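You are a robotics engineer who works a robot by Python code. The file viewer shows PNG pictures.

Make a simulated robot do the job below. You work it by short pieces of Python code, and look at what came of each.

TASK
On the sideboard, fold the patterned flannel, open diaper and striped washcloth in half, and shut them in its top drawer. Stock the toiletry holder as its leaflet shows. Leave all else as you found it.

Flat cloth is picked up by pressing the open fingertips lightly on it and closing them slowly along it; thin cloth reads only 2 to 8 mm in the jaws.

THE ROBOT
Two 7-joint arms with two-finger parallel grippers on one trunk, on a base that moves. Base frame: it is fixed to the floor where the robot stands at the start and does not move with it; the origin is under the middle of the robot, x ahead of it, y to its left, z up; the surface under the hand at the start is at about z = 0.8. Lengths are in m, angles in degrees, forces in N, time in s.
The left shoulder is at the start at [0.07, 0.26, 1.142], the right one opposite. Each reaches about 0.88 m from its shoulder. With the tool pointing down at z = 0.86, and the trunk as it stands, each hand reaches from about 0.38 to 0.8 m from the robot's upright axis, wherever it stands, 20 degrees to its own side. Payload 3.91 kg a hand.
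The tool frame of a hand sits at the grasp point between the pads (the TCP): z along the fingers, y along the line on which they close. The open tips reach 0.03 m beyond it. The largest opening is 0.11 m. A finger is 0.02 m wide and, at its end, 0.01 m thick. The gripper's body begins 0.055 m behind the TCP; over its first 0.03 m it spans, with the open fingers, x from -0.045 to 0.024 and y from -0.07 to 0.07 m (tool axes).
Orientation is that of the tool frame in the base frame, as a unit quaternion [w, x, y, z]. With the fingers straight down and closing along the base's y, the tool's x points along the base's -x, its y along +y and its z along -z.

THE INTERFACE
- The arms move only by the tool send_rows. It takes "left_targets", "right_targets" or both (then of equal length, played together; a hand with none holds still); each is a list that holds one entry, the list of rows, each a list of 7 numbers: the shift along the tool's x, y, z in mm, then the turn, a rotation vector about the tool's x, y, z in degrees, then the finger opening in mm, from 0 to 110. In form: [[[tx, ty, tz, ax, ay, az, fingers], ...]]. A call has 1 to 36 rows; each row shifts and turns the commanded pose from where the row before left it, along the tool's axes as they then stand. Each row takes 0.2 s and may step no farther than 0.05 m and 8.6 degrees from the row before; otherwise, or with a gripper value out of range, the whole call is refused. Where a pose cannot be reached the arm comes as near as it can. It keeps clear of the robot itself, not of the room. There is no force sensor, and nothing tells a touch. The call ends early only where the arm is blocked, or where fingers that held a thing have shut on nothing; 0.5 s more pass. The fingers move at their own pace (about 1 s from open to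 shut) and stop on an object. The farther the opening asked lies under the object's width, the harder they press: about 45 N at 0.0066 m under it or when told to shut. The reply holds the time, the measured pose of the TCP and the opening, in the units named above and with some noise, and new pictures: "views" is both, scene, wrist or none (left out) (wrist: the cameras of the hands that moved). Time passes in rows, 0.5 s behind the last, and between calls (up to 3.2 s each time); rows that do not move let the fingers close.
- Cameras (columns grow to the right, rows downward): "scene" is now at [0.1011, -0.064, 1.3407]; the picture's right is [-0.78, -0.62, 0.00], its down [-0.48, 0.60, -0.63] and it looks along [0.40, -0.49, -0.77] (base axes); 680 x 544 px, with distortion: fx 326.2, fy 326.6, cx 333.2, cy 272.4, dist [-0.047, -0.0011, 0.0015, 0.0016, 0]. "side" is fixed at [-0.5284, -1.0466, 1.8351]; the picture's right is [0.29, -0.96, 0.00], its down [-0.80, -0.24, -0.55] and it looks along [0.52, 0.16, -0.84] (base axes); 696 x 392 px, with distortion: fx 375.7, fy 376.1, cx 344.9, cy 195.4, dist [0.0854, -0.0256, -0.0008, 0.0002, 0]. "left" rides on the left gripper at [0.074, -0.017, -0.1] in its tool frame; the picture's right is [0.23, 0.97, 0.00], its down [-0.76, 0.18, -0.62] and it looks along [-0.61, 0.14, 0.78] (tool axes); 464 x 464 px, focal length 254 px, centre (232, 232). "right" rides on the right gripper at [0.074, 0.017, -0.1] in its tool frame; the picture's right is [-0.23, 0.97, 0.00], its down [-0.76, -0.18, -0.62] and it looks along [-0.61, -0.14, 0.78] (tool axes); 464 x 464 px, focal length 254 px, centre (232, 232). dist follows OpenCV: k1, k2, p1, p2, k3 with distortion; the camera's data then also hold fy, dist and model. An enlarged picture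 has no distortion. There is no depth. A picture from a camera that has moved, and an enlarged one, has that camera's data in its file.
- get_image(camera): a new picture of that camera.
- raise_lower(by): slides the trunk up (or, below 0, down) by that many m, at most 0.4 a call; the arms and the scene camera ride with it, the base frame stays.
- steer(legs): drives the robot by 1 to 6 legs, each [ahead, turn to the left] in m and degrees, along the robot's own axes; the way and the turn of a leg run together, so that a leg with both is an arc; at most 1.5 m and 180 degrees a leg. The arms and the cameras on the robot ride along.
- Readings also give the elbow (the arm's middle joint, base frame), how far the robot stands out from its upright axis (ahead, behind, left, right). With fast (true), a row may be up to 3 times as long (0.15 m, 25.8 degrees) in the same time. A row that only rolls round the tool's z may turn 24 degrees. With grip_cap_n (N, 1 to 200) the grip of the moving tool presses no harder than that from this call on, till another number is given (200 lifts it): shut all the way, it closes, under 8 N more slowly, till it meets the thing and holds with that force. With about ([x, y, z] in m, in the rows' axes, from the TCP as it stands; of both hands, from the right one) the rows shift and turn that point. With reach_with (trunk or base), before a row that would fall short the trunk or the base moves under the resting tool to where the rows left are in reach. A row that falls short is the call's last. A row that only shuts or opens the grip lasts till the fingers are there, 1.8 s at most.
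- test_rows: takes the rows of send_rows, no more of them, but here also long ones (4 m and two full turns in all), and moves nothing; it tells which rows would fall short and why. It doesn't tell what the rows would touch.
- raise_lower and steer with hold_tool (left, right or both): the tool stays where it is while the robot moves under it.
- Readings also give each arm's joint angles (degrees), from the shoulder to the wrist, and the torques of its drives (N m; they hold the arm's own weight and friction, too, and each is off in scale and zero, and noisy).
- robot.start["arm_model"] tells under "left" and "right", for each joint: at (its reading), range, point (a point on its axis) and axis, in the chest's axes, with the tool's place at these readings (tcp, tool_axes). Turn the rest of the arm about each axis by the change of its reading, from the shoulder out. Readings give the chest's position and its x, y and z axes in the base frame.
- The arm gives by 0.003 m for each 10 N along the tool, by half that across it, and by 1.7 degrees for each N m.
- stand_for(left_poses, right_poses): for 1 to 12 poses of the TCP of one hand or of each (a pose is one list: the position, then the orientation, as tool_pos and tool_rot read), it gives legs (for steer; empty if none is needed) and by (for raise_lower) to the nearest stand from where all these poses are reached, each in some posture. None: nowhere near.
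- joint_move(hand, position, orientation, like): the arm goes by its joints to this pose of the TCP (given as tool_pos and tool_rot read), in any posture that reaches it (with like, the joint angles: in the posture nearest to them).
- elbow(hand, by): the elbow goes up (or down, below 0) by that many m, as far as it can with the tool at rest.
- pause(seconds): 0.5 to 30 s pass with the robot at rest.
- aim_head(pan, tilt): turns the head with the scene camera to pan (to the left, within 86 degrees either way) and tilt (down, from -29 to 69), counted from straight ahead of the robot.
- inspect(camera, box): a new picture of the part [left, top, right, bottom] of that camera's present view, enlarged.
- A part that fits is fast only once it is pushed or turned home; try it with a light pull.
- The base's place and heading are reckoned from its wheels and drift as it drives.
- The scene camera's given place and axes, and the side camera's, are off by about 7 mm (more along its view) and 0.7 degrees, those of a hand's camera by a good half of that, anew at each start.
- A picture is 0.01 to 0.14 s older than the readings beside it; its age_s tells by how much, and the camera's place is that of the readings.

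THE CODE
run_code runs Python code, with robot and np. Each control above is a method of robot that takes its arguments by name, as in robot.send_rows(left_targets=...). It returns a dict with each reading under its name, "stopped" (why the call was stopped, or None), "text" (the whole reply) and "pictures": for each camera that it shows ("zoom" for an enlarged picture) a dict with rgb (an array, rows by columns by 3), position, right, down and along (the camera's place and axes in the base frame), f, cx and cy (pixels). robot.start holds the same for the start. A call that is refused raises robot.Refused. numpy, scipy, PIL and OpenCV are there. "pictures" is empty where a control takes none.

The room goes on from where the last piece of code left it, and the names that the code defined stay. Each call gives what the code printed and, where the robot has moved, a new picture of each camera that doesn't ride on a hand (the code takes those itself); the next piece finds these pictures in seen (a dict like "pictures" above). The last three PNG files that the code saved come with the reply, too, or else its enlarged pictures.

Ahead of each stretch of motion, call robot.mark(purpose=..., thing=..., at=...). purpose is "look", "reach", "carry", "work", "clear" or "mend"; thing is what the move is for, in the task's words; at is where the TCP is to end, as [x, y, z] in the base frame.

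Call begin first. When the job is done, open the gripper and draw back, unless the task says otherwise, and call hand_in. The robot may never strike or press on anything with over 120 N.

Request:
begin()

```text
The code runs in /workdir/runs/start0.
t: 0.0
left_tool_pos: [0.3165, -0.0192, 1.0295]
left_tool_rot: [0.0, -0.001, 1.0, 0.001]
left_grip_width: 0.11
left_joint angles: [124.7, -3.0, -91.0, 123.2, -67.1, 26.9, -138.6]
left_joint torques: [15.59, 4.79, 6.39, -4.49, -0.09, 0.03, -0.02]
left_elbow: [0.38, 0.21, 1.356]
right_tool_pos: [0.4381, -0.4737, 1.0696]
right_tool_rot: [-0.001, 0.001, 1.0, 0.001]
right_grip_width: 0.11
right_joint angles: [-23.5, 131.6, 24.0, 107.8, -71.3, 33.7, 131.1]
right_joint torques: [14.04, 12.51, 6.28, -3.59, 0.08, 0.04, 0.01]
right_elbow: [0.2, -0.535, 1.3691]
trunk travel left (down, up): [-0.652, 0.288]
robot x, y, heading: [-0.0008, 0.0012, -0.0]
stands out: [0.49, 0.28, 0.32, 0.62]
chest position: [0.0002, -0.0003, 1.1415]
chest axes: [[1.0, 0.0, -0.0001], [0.0, 1.0, 0.0002], [0.0001, -0.0002, 1.0]]
head pan, tilt: [-51.4, 50.7]
at 0 s; pictures: scene, side
```

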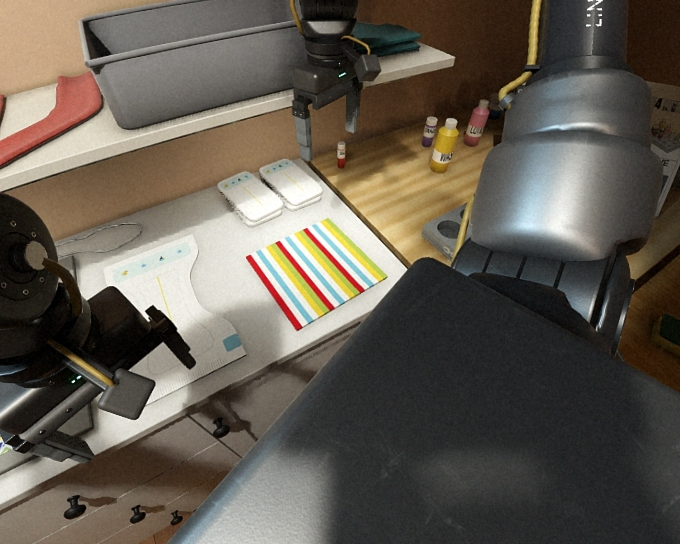

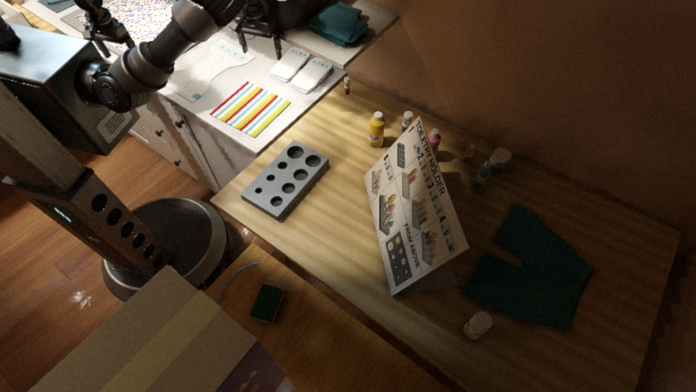

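```python
import json
print(robot.start.keys())
for k,v in robot.start.items():
    if k not in ('pictures','text'): print(k, v)
for k,v in robot.start['pictures'].items():
    print(k,{a:b for a,b in v.items() if a!='rgb'})
r=robot.inspect(camera='side', box=[350,100,490,310])
print(r['text'])
print({a:b for a,b in r['pictures']['zoom'].items() if a!='rgb'}, r['pictures']['zoom']['rgb'].shape)
```

```text
dict_keys(['stopped', 'text', 't', 'left_tool_pos', 'left_tool_rot', 'left_grip_width', 'left_joint angles', 'left_joint torques', 'left_elbow', 'right_tool_pos', 'right_tool_rot', 'right_grip_width', 'right_joint angles', 'right_joint torques', 'right_elbow', 'trunk travel left (down, up)', 'robot x, y, heading', 'stands out', 'chest position', 'chest axes', 'head pan, tilt', 'pictures', 'arm_model'])
stopped None
t 0.0
left_tool_pos [0.3165, -0.0192, 1.0295]
left_tool_rot [0.0, -0.001, 1.0, 0.001]
left_grip_width 0.11
left_joint angles [124.7, -3.0, -91.0, 123.2, -67.1, 26.9, -138.6]
left_joint torques [15.59, 4.79, 6.39, -4.49, -0.09, 0.03, -0.02]
left_elbow [0.38, 0.21, 1.356]
right_tool_pos [0.4381, -0.4737, 1.0696]
right_tool_rot [-0.001, 0.001, 1.0, 0.001]
right_grip_width 0.11
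right_joint angles [-23.5, 131.6, 24.0, 107.8, -71.3, 33.7, 131.1]
right_joint torques [14.04, 12.51, 6.28, -3.59, 0.08, 0.04, 0.01]
right_elbow [0.2, -0.535, 1.3691]
trunk travel left (down, up) [-0.652, 0.288]
robot x, y, heading [-0.0008, 0.0012, -0.0]
stands out [0.49, 0.28, 0.32, 0.62]
chest position [0.0002, -0.0003, 1.1415]
chest axes [[1.0, 0.0, -0.0001], [0.0, 1.0, 0.0002], [0.0001, -0.0002, 1.0]]
head pan, tilt [-51.4, 50.7]
arm_model {'left': {'at': [124.75, -2.96, -91.02, 123.16, -67.1, 26.9, -138.6], 'range': [[-66.0, 170.0], [-23.0, 147.0], [-147.0, 147.0], [2.0, 144.0], [-84.0, 84.0], [-115.0, 115.0], [-172.0, 172.0]], 'point': [[0.0698, 0.1881, 0.0], [0.0698, 0.2604, 0.0], [0.163, 0.2546, 0.0646], [0.3793, 0.21, 0.2141], [0.2896, 0.0042, 0.1473], [0.3161, -0.0189, 0.0782], [0.3161, -0.0188, 0.0232]], 'axis': [[0.0, -1.0, 0.0002], [-0.57, 0.0002, 0.8216], [-0.8205, 0.0515, -0.5693], [0.5707, 0.0176, -0.821], [-0.6692, 0.5893, -0.4526], [0.6604, 0.7509, 0.0013], [-0.0009, -0.0009, 1.0]], 'slides': [False, False, False, False, False, False, False], 'tcp': [0.3162, -0.0187, -0.1118], 'tool_axes': [[-1.0, -0.0013, -0.0009], [-0.0013, 1.0, 0.0009], [0.0009, 0.0009, -1.0]]}, 'right': {'at': [-23.52, 131.62, 24.04, 107.83, -71.26, 33.7, 131.07], 'range': [[-66.0, 170.0], [-23.0, 147.0], [-147.0, 147.0], [2.0, 144.0], [-84.0, 84.0], [-115.0, 115.0], [-172.0, 172.0]], 'point': [[0.0698, -0.1875, 0.0001], [0.0698, -0.2599, 0.0001], [0.0999, -0.3447, 0.0693], [0.1998, -0.5343, 0.228], [0.4098, -0.4409, 0.1831], [0.4379, -0.4734, 0.1185], [0.4379, -0.4733, 0.0635]], 'axis': [[0.0, -1.0, 0.0002], [-0.917, 0.0001, 0.3989], [0.265, -0.7474, 0.6093], [-0.1011, 0.6068, 0.7884], [0.5459, -0.6287, 0.5539], [0.7551, 0.6556, -0.0002], [-0.0009, 0.0008, -1.0]], 'slides': [False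, False, False, False, False, False, False], 'tcp': [0.4378, -0.4732, -0.0715], 'tool_axes': [[-1.0, 0.0019, 0.0009], [0.0019, 1.0, 0.0008], [-0.0009, 0.0008, -1.0]]}}
scene {'position': array([ 0.1011, -0.064 ,  1.3407]), 'right': array([-0.7815, -0.6239,  0.    ]), 'down': array([-0.4828,  0.6049, -0.6332]), 'along': array([ 0.3951, -0.4949, -0.774 ]), 'f': 326.2, 'cx': 333.2, 'cy': 272.4, 'fy': 326.6, 'dist': array([-0.047 , -0.0011,  0.0015,  0.0016,  0.    ]), 'model': 'radial', 'age_s': 0.131}
right {'position': array([ 0.365 , -0.4567,  1.1706]), 'right': array([2.282e-01, 9.736e-01, 5.000e-04]), 'down': array([ 0.7622, -0.179 ,  0.6222]), 'along': array([ 0.6058, -0.1416, -0.7828]), 'f': 254.0, 'cx': 232.0, 'cy': 232.0, 'age_s': 0.131}
left {'position': array([ 0.242 , -0.036 ,  1.1301]), 'right': array([-2.290e-01,  9.735e-01,  9.000e-04]), 'down': array([0.7609, 0.1784, 0.6238]), 'along': array([ 0.6071,  0.1436, -0.7815]), 'f': 254.0, 'cx': 232.0, 'cy': 232.0, 'age_s': 0.124}
side {'position': array([-0.5284, -1.0466,  1.8351]), 'right': array([ 0.2926, -0.9562,  0.    ]), 'down': array([-0.7996, -0.2447, -0.5484]), 'along': array([ 0.5244,  0.1604, -0.8362]), 'f': 375.7, 'cx': 344.9, 'cy': 195.4, 'fy': 376.1, 'dist': array([ 0.0854, -0.0256, -0.0008,  0.0002,  0.    ]), 'model': 'radial', 'age_s': 0.121}
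1.87 times; it has an f, cx and cy of its own
{'position': array([-0.5284, -1.0466,  1.8351]), 'right': array([ 0.2926, -0.9562,  0.    ]), 'down': array([-0.7996, -0.2447, -0.5484]), 'along': array([ 0.5244,  0.1604, -0.8362]), 'f': 702.1, 'cx': 209.3, 'cy': 176.9, 'age_s': 0.121} (390, 696, 3)
at 0 s; pictures: 002_zoom.png
```

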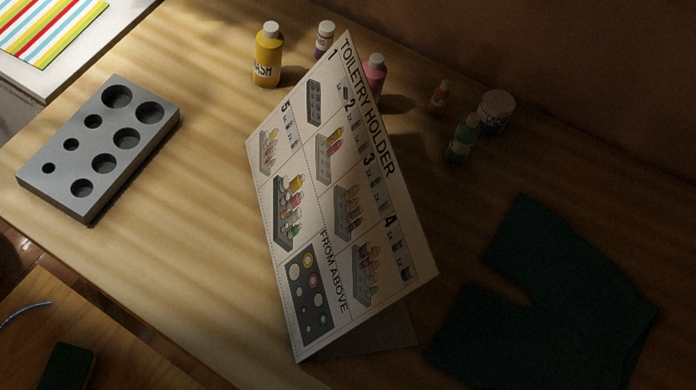

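```python
from PIL import Image
import cv2
def save(a,name,scale=1,gain=None,rot=0):
    a=np.array(a)
    if gain: a=np.clip(255*(a/255.)**gain,0,255).astype(np.uint8)
    if rot: a=np.rot90(a,rot)
    im=Image.fromarray(np.ascontiguousarray(a))
    if scale!=1: im=im.resize((int(im.width*scale),int(im.height*scale)),Image.BICUBIC)
    im.save(name)
def zoom(cam,box):
    r=robot.inspect(camera=cam,box=box); return r['pictures']['zoom']
z1=zoom('side',[360,115,475,210]); z2=zoom('side',[360,200,475,295]); z3=zoom('side',[330,70,530,200])
save(z1['rgb'],'a.png',1.7,0.6,1);save(z2['rgb'],'b.png',1.7,0.6,1);save(z3['rgb'],'c.png',1.7,0.6)
```

```text
at 0 s; pictures: a.png, b.png, c.png
```

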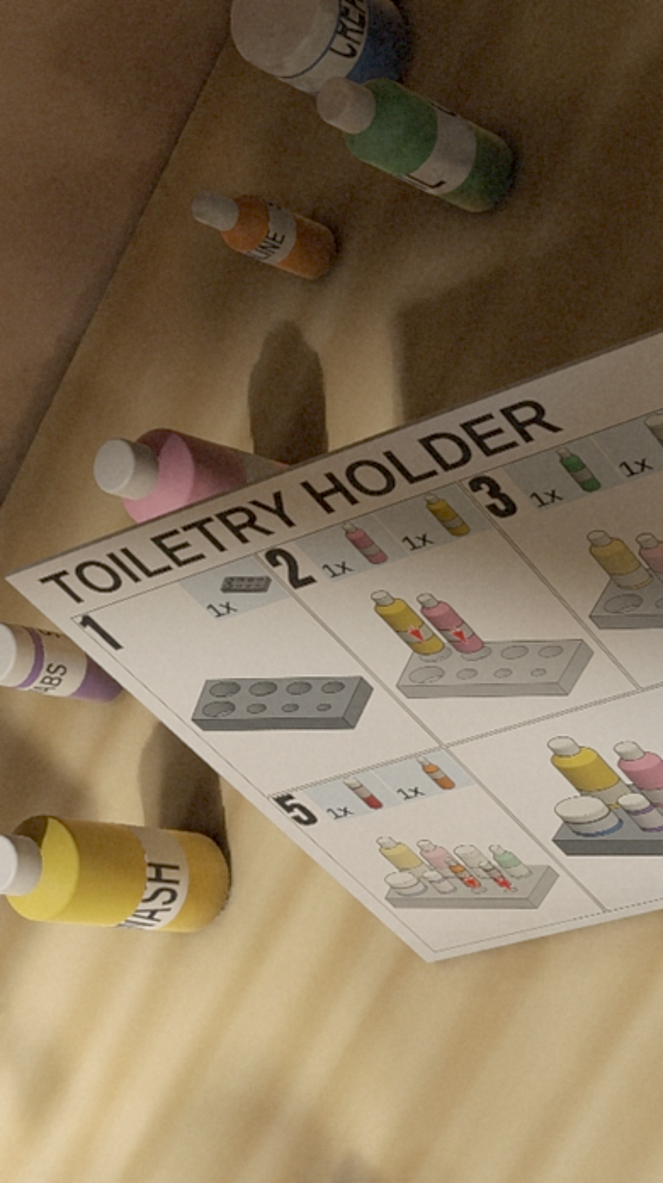

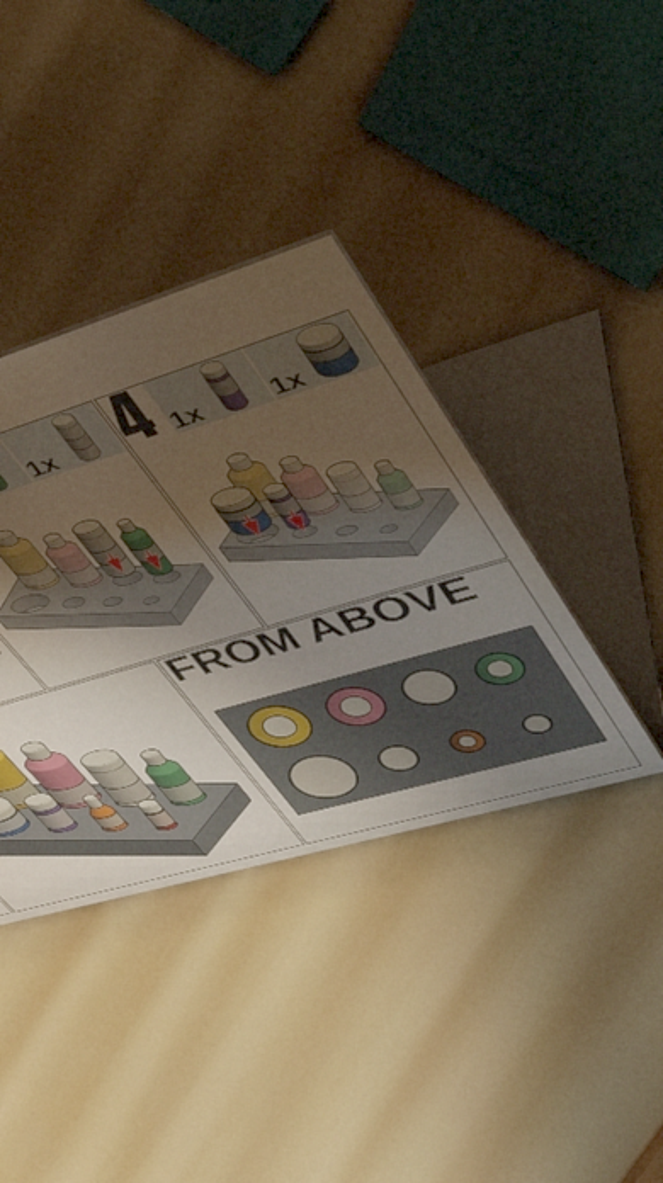

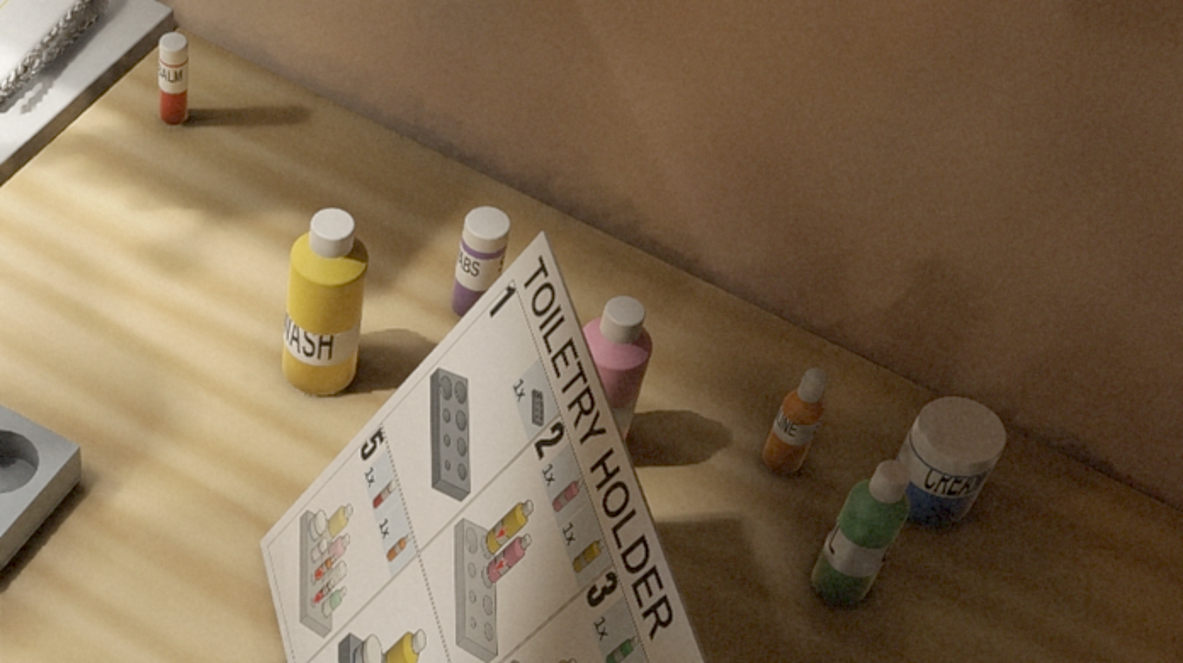

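```python
z1=zoom('side',[0,0,300,170]); z2=zoom('side',[225,130,345,230]); z3=zoom('side',[430,280,540,360])
save(z1['rgb'],'a.png',1.7,0.8);save(z2['rgb'],'b.png',1.7,0.8);save(z3['rgb'],'c.png',1.5,0.5)
```

```text
at 0 s; pictures: a.png, b.png, c.png
```

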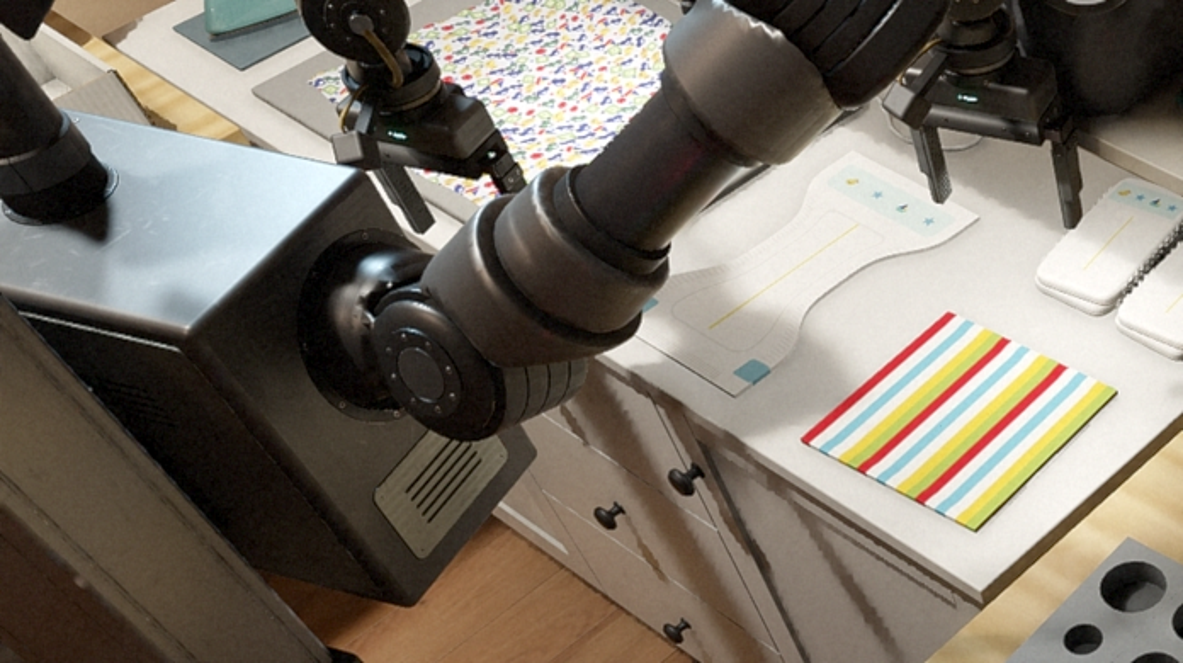

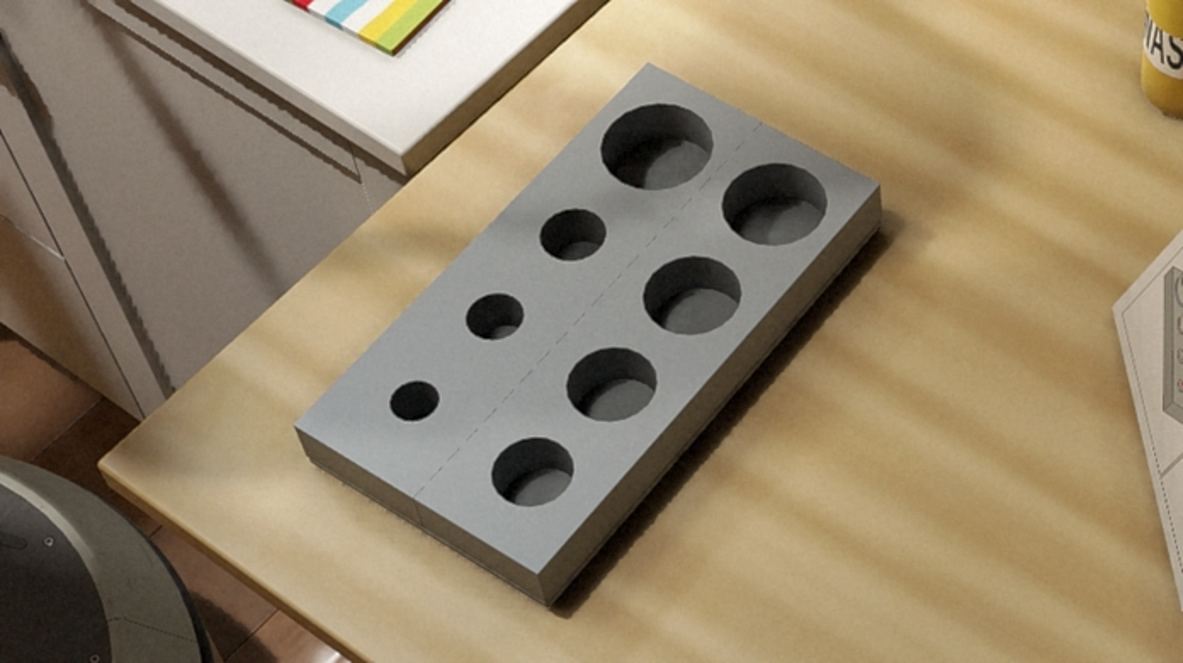

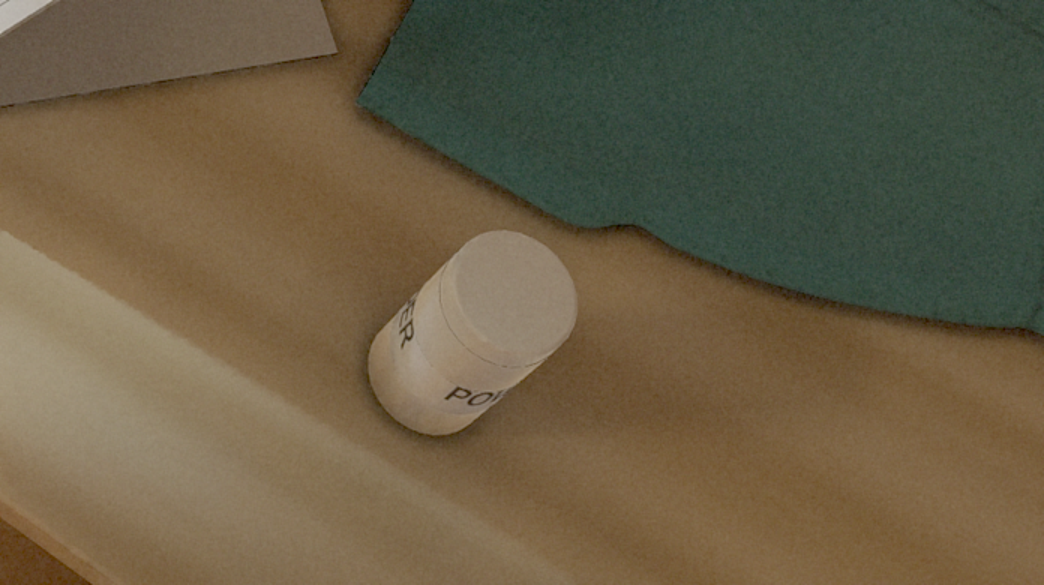

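```python
l=robot.get_image(camera='left')['pictures']['left']; r_=robot.get_image(camera='right')['pictures']['right']
save(l['rgb'],'a.png',1.7);save(r_['rgb'],'b.png',1.7)
save(robot.start['pictures']['scene']['rgb'],'c.png',2,0.8)
```

```text
at 0 s; pictures: a.png, b.png, c.png
```

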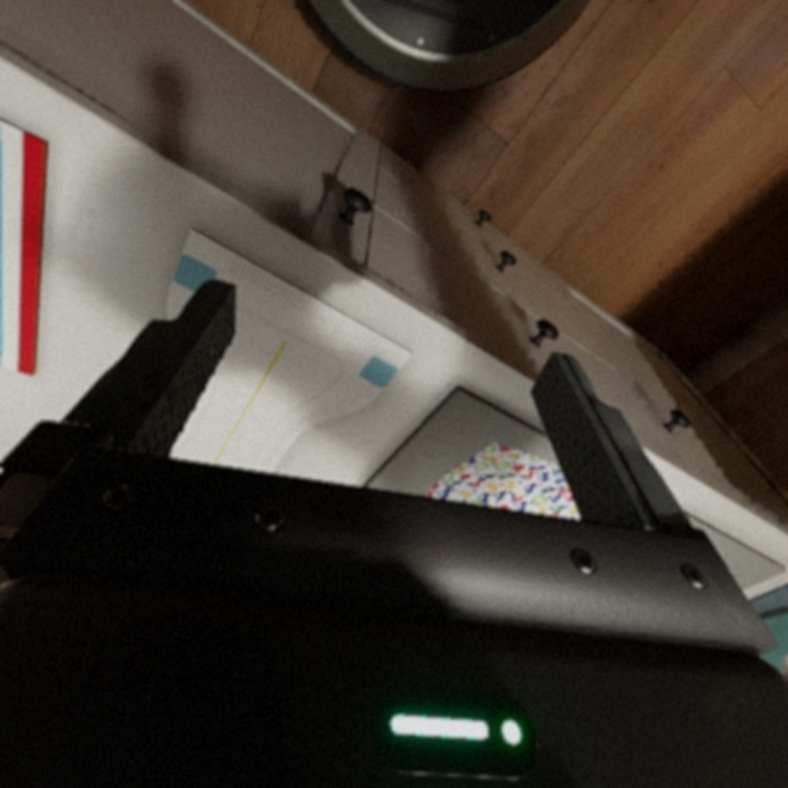

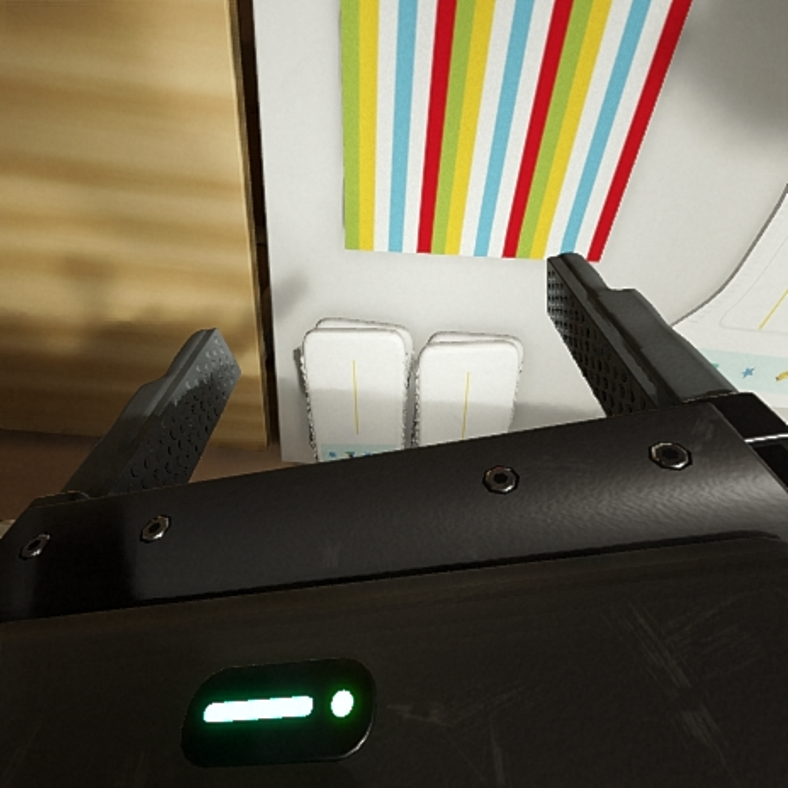

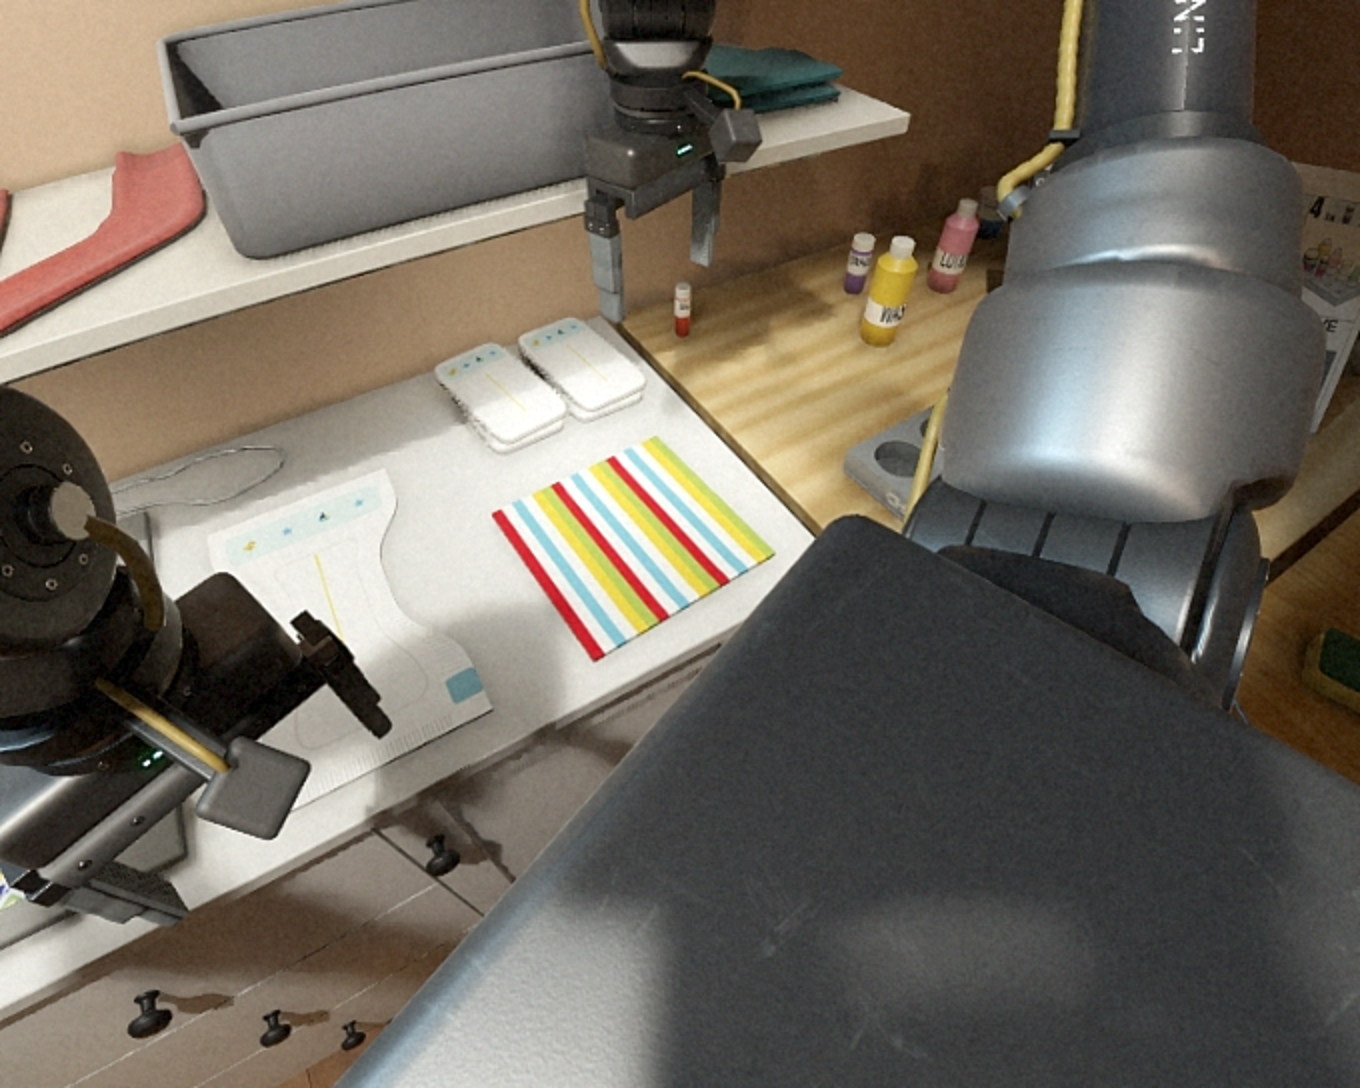

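```python
from scipy.spatial.transform import Rotation as Rot
np.set_printoptions(precision=4,suppress=True,linewidth=160)
def Kof(p): return np.array([[p['f'],0,p['cx']],[0,p.get('fy',p['f']),p['cy']],[0,0,1.]])
def Rof(p):
    M=np.array([p['right'],p['down'],p['along']],float); u,s,vt=np.linalg.svd(M); return u@vt
def ray(p,uv):
    d=p.get('dist',None)
    xy=cv2.undistortPoints(np.array([[uv]],float),Kof(p),None if d is None else np.array(d,float))[0,0]
    v=Rof(p).T@np.array([xy[0],xy[1],1.]); return np.array(p['position'],float),v/np.linalg.norm(v)
def onz(p,uv,z):
    o,v=ray(p,uv); return o+v*(z-o[2])/v[2]
def proj(p,P):
    P=np.atleast_2d(np.array(P,float)); c=(P-p['position'])@Rof(p).T
    x=c[:,0]/c[:,2]; y=c[:,1]/c[:,2]
    d=p.get('dist',None)
    if d is not None:
        k1,k2,p1,p2,k3=d; r2=x*x+y*y; g=1+k1*r2+k2*r2*r2+k3*r2**3
        bad=r2>3
        x,y=x*g+2*p1*x*y+p2*(r2+2*x*x), y*g+p1*(r2+2*y*y)+2*p2*x*y
        x[bad]=-99
    uv=np.stack([p['f']*x+p['cx'],p.get('fy',p['f'])*y+p['cy']],1); uv[c[:,2]<=0.01]=-9999
    return uv
def tri(*obs):
    A=np.zeros((3,3));b=np.zeros(3);rs=[ray(p,uv) for p,uv in obs]
    for o,v in rs:
        M=np.eye(3)-np.outer(v,v);A+=M;b+=M@o
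    X=np.linalg.solve(A,b)
    return X,[round(float(np.linalg.norm(np.cross(X-o,v))),4) for o,v in rs]
S0=robot.start['pictures']['scene']; D0=robot.start['pictures']['side']; L0=l; R0=r_
def zs(z,uv,s=1.7): return (z,((uv[0]+.5)/s-.5,(uv[1]+.5)/s-.5))
for n,a,b in [('wash NL',(597,660),(802,440)),('wash FL',(493,513),(949,311)),('wash FR',(656,436),(1117,391)),('wash NR',(775,554),(977,530)),('diaper NR',(493,710),(737,396)),('diaper FR',(386,469),(979,217)),('knob',(441,858),(681,482)),]:
    print(n,tri(zs(S0,a,2),zs(z1,b)) if 0 else '')
zA=zoom('side',[0,0,300,170])
for n,a,b in [('wash NL',(597,660),(802,440)),('wash FL',(493,513),(949,311)),('wash FR',(656,436),(1117,391)),('wash NR',(775,554),(977,530)),('diaper NR',(493,710),(737,396)),('diaper FR',(386,469),(979,217)),('knob',(441,858),(681,482)),]:
    print(n,tri(zs(S0,a,2),zs(zA,b)))
print(tri(zs(S0,(493,513),2),zs(zA,(949,311)),zs(R0,(600,262))))
print(tri(zs(S0,(656,436),2),zs(zA,(1117,391)),zs(R0,(345,249))))
print(tri(zs(S0,(597,660),2),zs(zA,(802,440)),zs(L0,(47,141))))
print(tri(zs(S0,(493,513),2),zs(R0,(600,262)),zs(L0,(34,375))))
print(tri(zs(S0,(493,710),2),zs(zA,(737,396)),zs(L0,(191,229))))
```

```text
wash NL 
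wash FL 
wash FR 
wash NR 
diaper NR 
diaper FR 
knob 
wash NL (array([ 0.3305, -0.2549,  0.8032]), [0.0094, 0.0094])
wash FL (array([ 0.5354, -0.3145,  0.8117]), [0.0104, 0.0104])
wash FR (array([ 0.4775, -0.5224,  0.8101]), [0.01, 0.01])
wash NR (array([ 0.2717, -0.4648,  0.8031]), [0.0075, 0.0075])
diaper NR (array([ 0.3699, -0.1612,  0.7994]), [0.0099, 0.0099])
diaper FR (array([ 0.6805, -0.2817,  0.8154]), [0.0109, 0.0109])
knob (array([ 0.3637, -0.0466,  0.6528]), [0.0144, 0.0144])
(array([ 0.5396, -0.3154,  0.8093]), [0.0089, 0.0122, 0.0038])
(array([ 0.4795, -0.5242,  0.8096]), [0.0086, 0.0116, 0.0036])
(array([ 0.3362, -0.253 ,  0.7984]), [0.0089, 0.0115, 0.0056])
(array([ 0.5495, -0.3152,  0.8046]), [0.007, 0.0037, 0.0057])
(array([ 0.374 , -0.1604,  0.7979]), [0.0077, 0.0123, 0.0052])
at 0 s; pictures: 011_zoom.png
```

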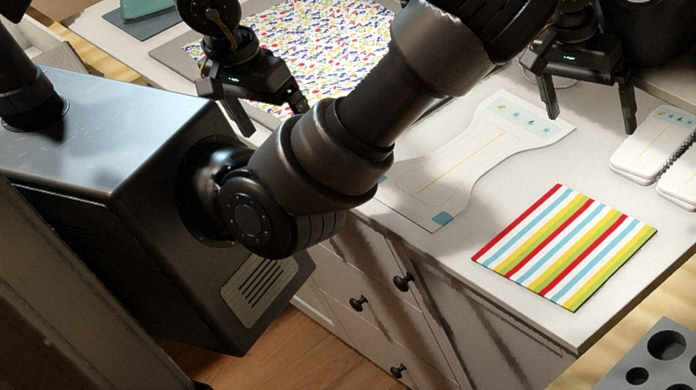

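```python
robot.mark(purpose='look',thing='patterned flannel and top drawer',at=[0.3165,-0.0192,1.0295])
r=robot.aim_head(pan=8,tilt=50)
S1=r['pictures']['scene']; print(r['text'])
save(S1['rgb'],'a.png',2,0.8)
```

```text
t: 1.7
left_tool_pos: [0.3165, -0.0192, 1.0295]
left_tool_rot: [0.0, -0.001, 1.0, 0.001]
left_grip_width: 0.11
left_joint angles: [124.7, -3.0, -91.0, 123.2, -67.1, 26.9, -138.6]
left_joint torques: [15.85, 5.01, 6.77, -4.36, -0.08, 0.06, -0.02]
left_elbow: [0.38, 0.21, 1.356]
right_tool_pos: [0.4381, -0.4738, 1.0696]
right_tool_rot: [-0.001, 0.001, 1.0, 0.001]
right_grip_width: 0.11
right_joint angles: [-23.5, 131.6, 24.0, 107.8, -71.3, 33.7, 131.1]
right_joint torques: [13.93, 12.61, 6.47, -3.85, -0.03, 0.0, 0.05]
right_elbow: [0.2, -0.535, 1.3691]
trunk travel left (down, up): [-0.652, 0.288]
robot x, y, heading: [-0.0008, 0.0012, -0.0]
stands out: [0.49, 0.28, 0.32, 0.62]
chest position: [0.0002, -0.0003, 1.1415]
chest axes: [[1.0, 0.0, -0.0001], [0.0, 1.0, 0.0002], [0.0001, -0.0002, 1.0]]
head pan, tilt: [8.0, 49.9]
at 2 s; pictures: scene, side, a.png
```

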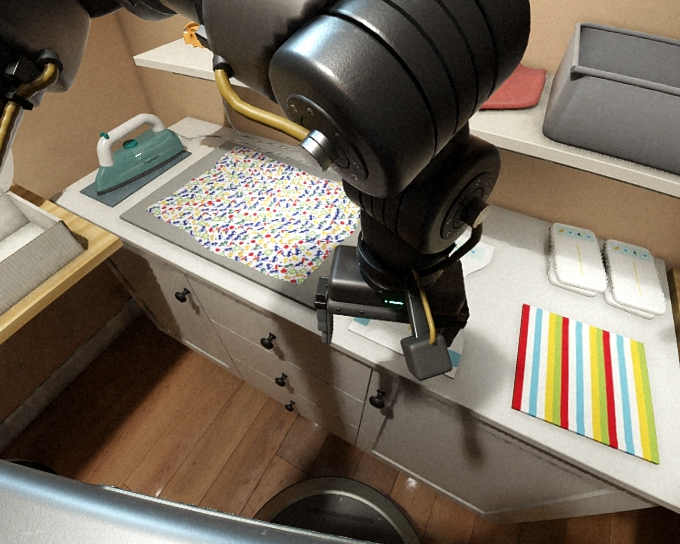

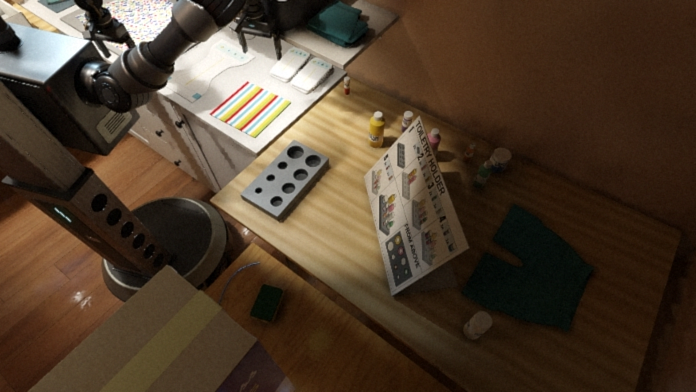

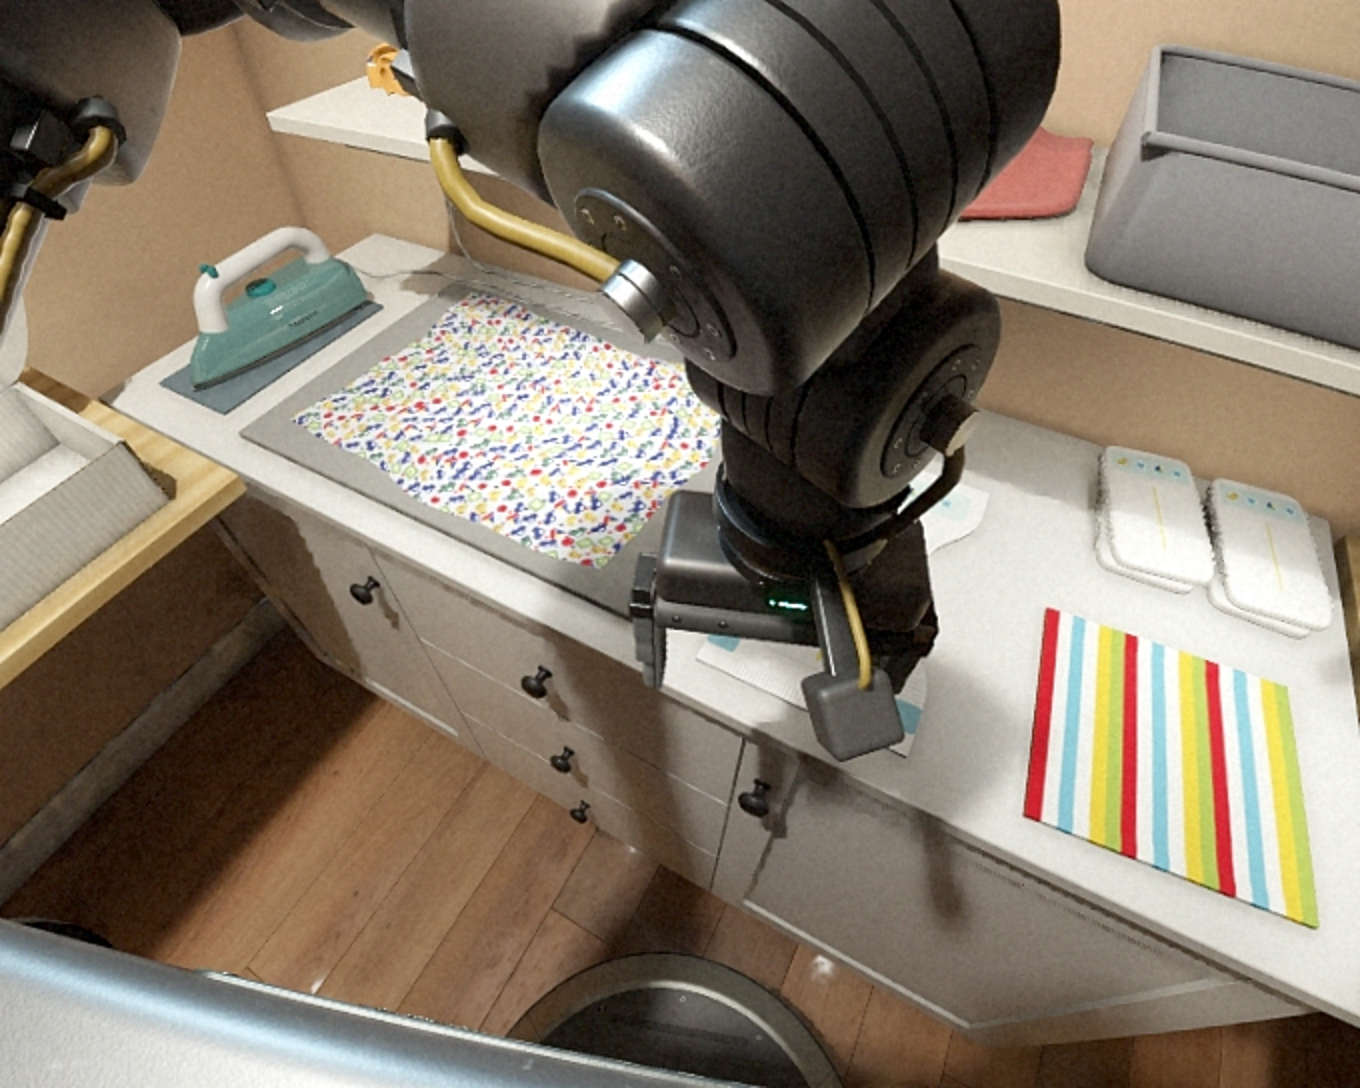

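```python
def P2(p,uv,z,s=2): return onz(p,((uv[0]+.5)/s-.5,(uv[1]+.5)/s-.5),z)
a=P2(S1,(245,477),0.8);b=P2(S1,(1359,1015),0.8);print(a,b,np.degrees(np.arctan2(*(a-b)[1::-1])))
a=P2(S0,(0,1010),0.8);b=P2(S0,(725,636),0.8);print(a,b,np.degrees(np.arctan2(*(a-b)[1::-1])))
a=P2(zA,(400,215),0.8,1.7);b=P2(zA,(982,592),0.8,1.7);print(a,b,np.degrees(np.arctan2(*(a-b)[1::-1])))
def topview(p,z,xr,yr,res,ang=0,grid=0.1,gain=0.8):
    # picture up = +u (u = base x turned by ang), picture left = +v
    c,s=np.cos(np.radians(ang)),np.sin(np.radians(ang))
    us=np.arange(xr[1],xr[0],-res); vs=np.arange(yr[1],yr[0],-res)
    U,V=np.meshgrid(us,vs,indexing='ij')
    P=np.stack([U*c-V*s,U*s+V*c,np.full_like(U,z)],-1).reshape(-1,3)
    uv=proj(p,P).reshape(U.shape+(2,)).astype(np.float32)
    im=cv2.remap(np.array(p['rgb']),uv[...,0],uv[...,1],cv2.INTER_CUBIC)
    im=np.clip(255*(im/255.)**gain,0,255).astype(np.uint8)
    if grid:
        ov=im.copy()
        for u in np.arange(np.ceil(xr[0]/grid)*grid,xr[1],grid):
            y=int(round((xr[1]-u)/res)); cv2.line(ov,(0,y),(im.shape[1],y),(0,200,255),1); cv2.putText(im,'%.2f'%u,(2,y-2),0,0.4,(255,0,255),1);cv2.putText(ov,'%.2f'%u,(2,y-2),0,0.4,(255,0,255),1)
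        for v in np.arange(np.ceil(yr[0]/grid)*grid,yr[1],grid):
            x=int(round((yr[1]-v)/res)); cv2.line(ov,(x,0),(x,im.shape[0]),(0,200,255),1); cv2.putText(im,'%.2f'%v,(x+2,12),0,0.4,(255,0,255),1); cv2.putText(ov,'%.2f'%v,(x+2,12),0,0.4,(255,0,255),1)
        im=cv2.addWeighted(im,0.6,ov,0.4,0)
    return im
save(topview(S1,0.8,(-0.2,1.2),(-0.7,1.3),0.0016,-20),'a.png')
save(topview(D0,0.78,(-0.7,1.2),(-1.9,0.9),0.002,-20,gain=0.6),'b.png')
```

```text
[0.6194 0.6017 0.8   ] [ 0.2181 -0.4768  0.8   ] 69.59009654811904
[0.4853 0.2276 0.8   ] [ 0.2632 -0.3566  0.8   ] 69.18155728776432
[0.5001 0.3294 0.8   ] [ 0.1985 -0.4981  0.8   ] 69.97772366276737
at 2 s; pictures: a.png, b.png
```

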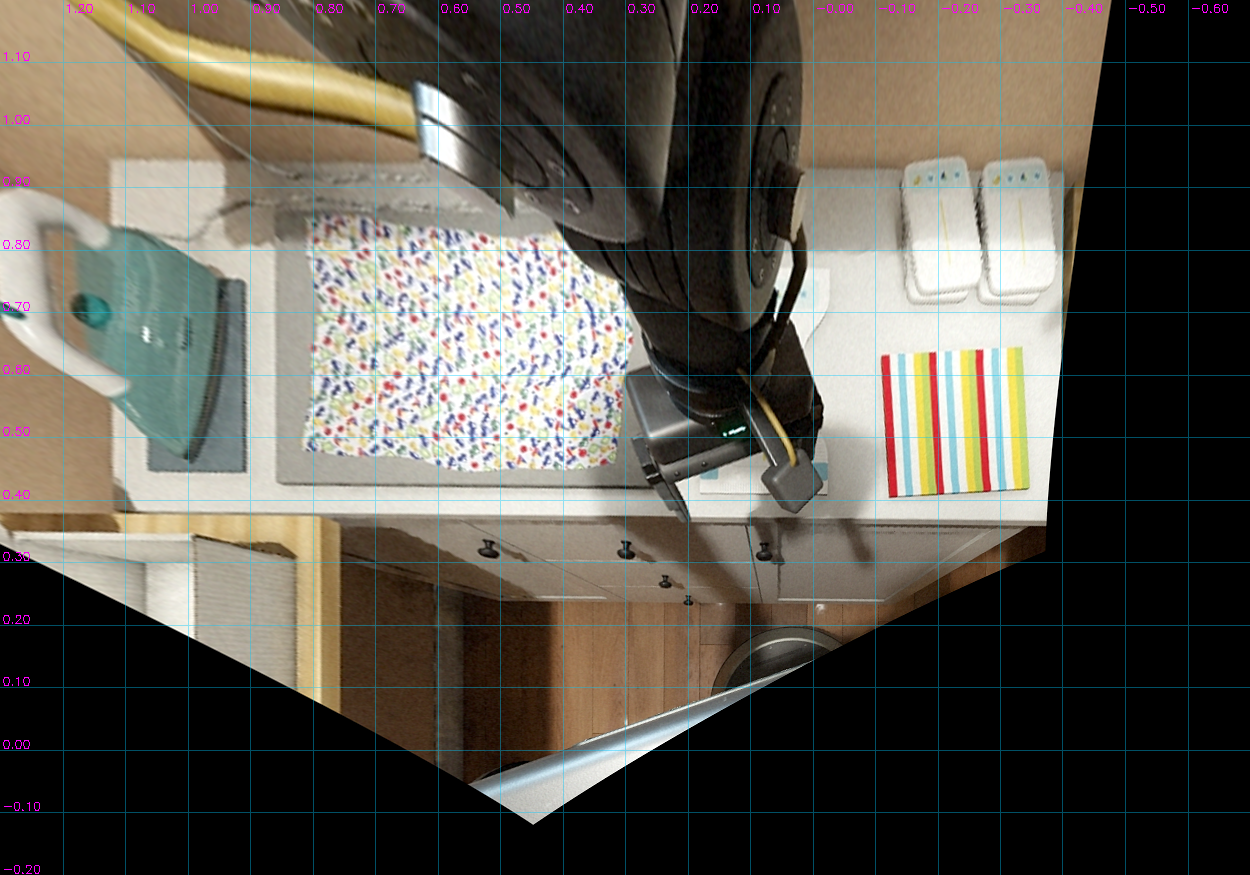

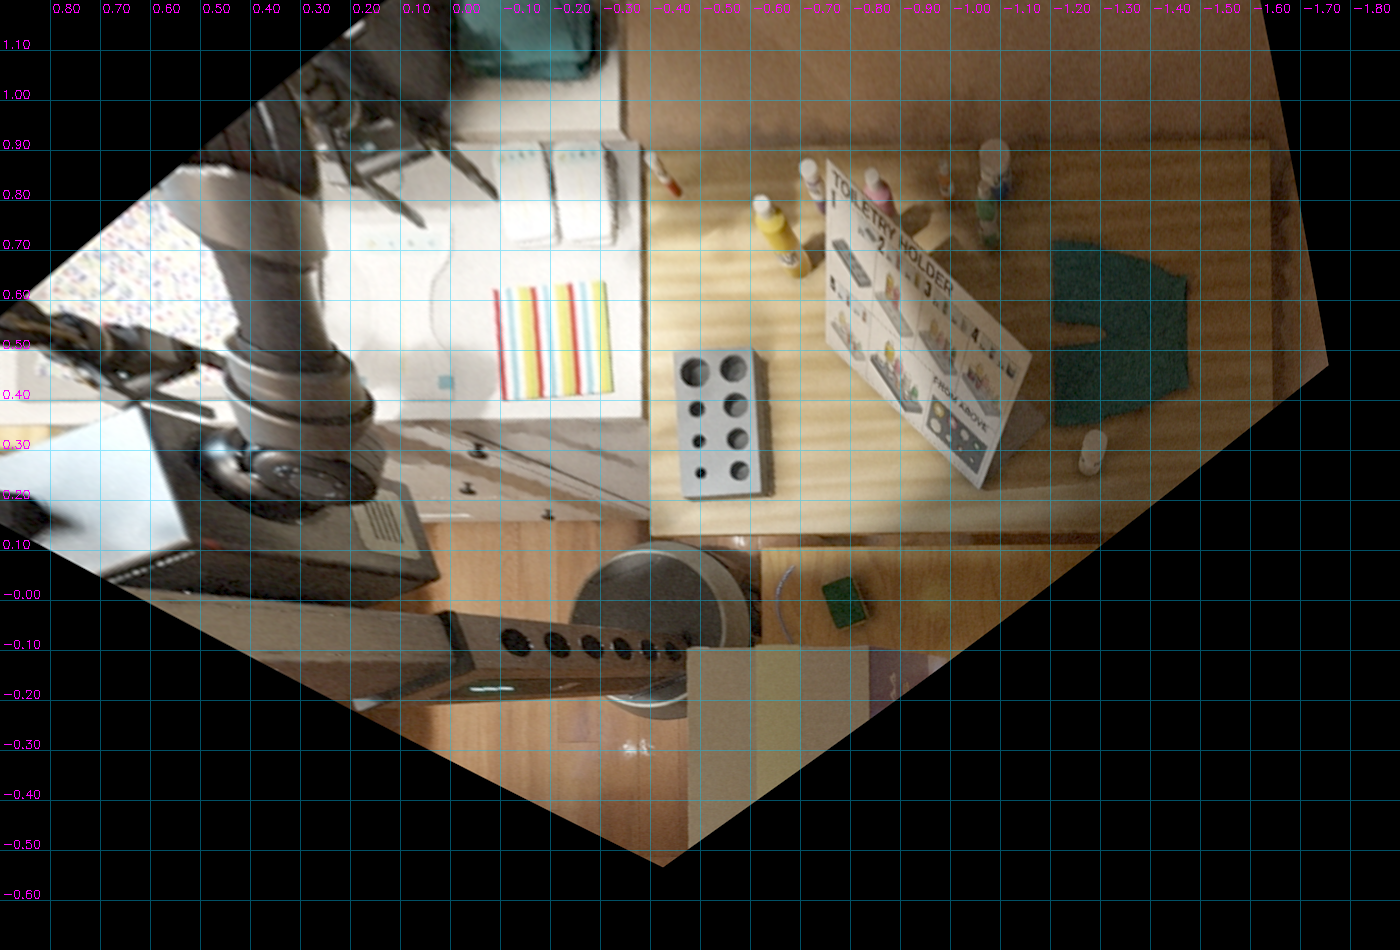

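```python
ANG=-20.4
cA,sA=np.cos(np.radians(ANG)),np.sin(np.radians(ANG))
RW=np.array([[cA,-sA,0],[sA,cA,0],[0,0,1]])
def B(p): return RW@np.array(p,float)   # room -> base
def W(p): return RW.T@np.array(p,float) # base -> room
zB=zoom('side',[260,0,440,110]); zC=zoom('side',[80,170,420,392]); zD=zoom('scene',[60,90,380,320])
save(zB['rgb'],'a.png',1.7,0.7);save(zC['rgb'],'b.png',1.7,0.55);save(zD['rgb'],'c.png',1.7,0.9)
```

```text
at 2 s; pictures: a.png, b.png, c.png
```

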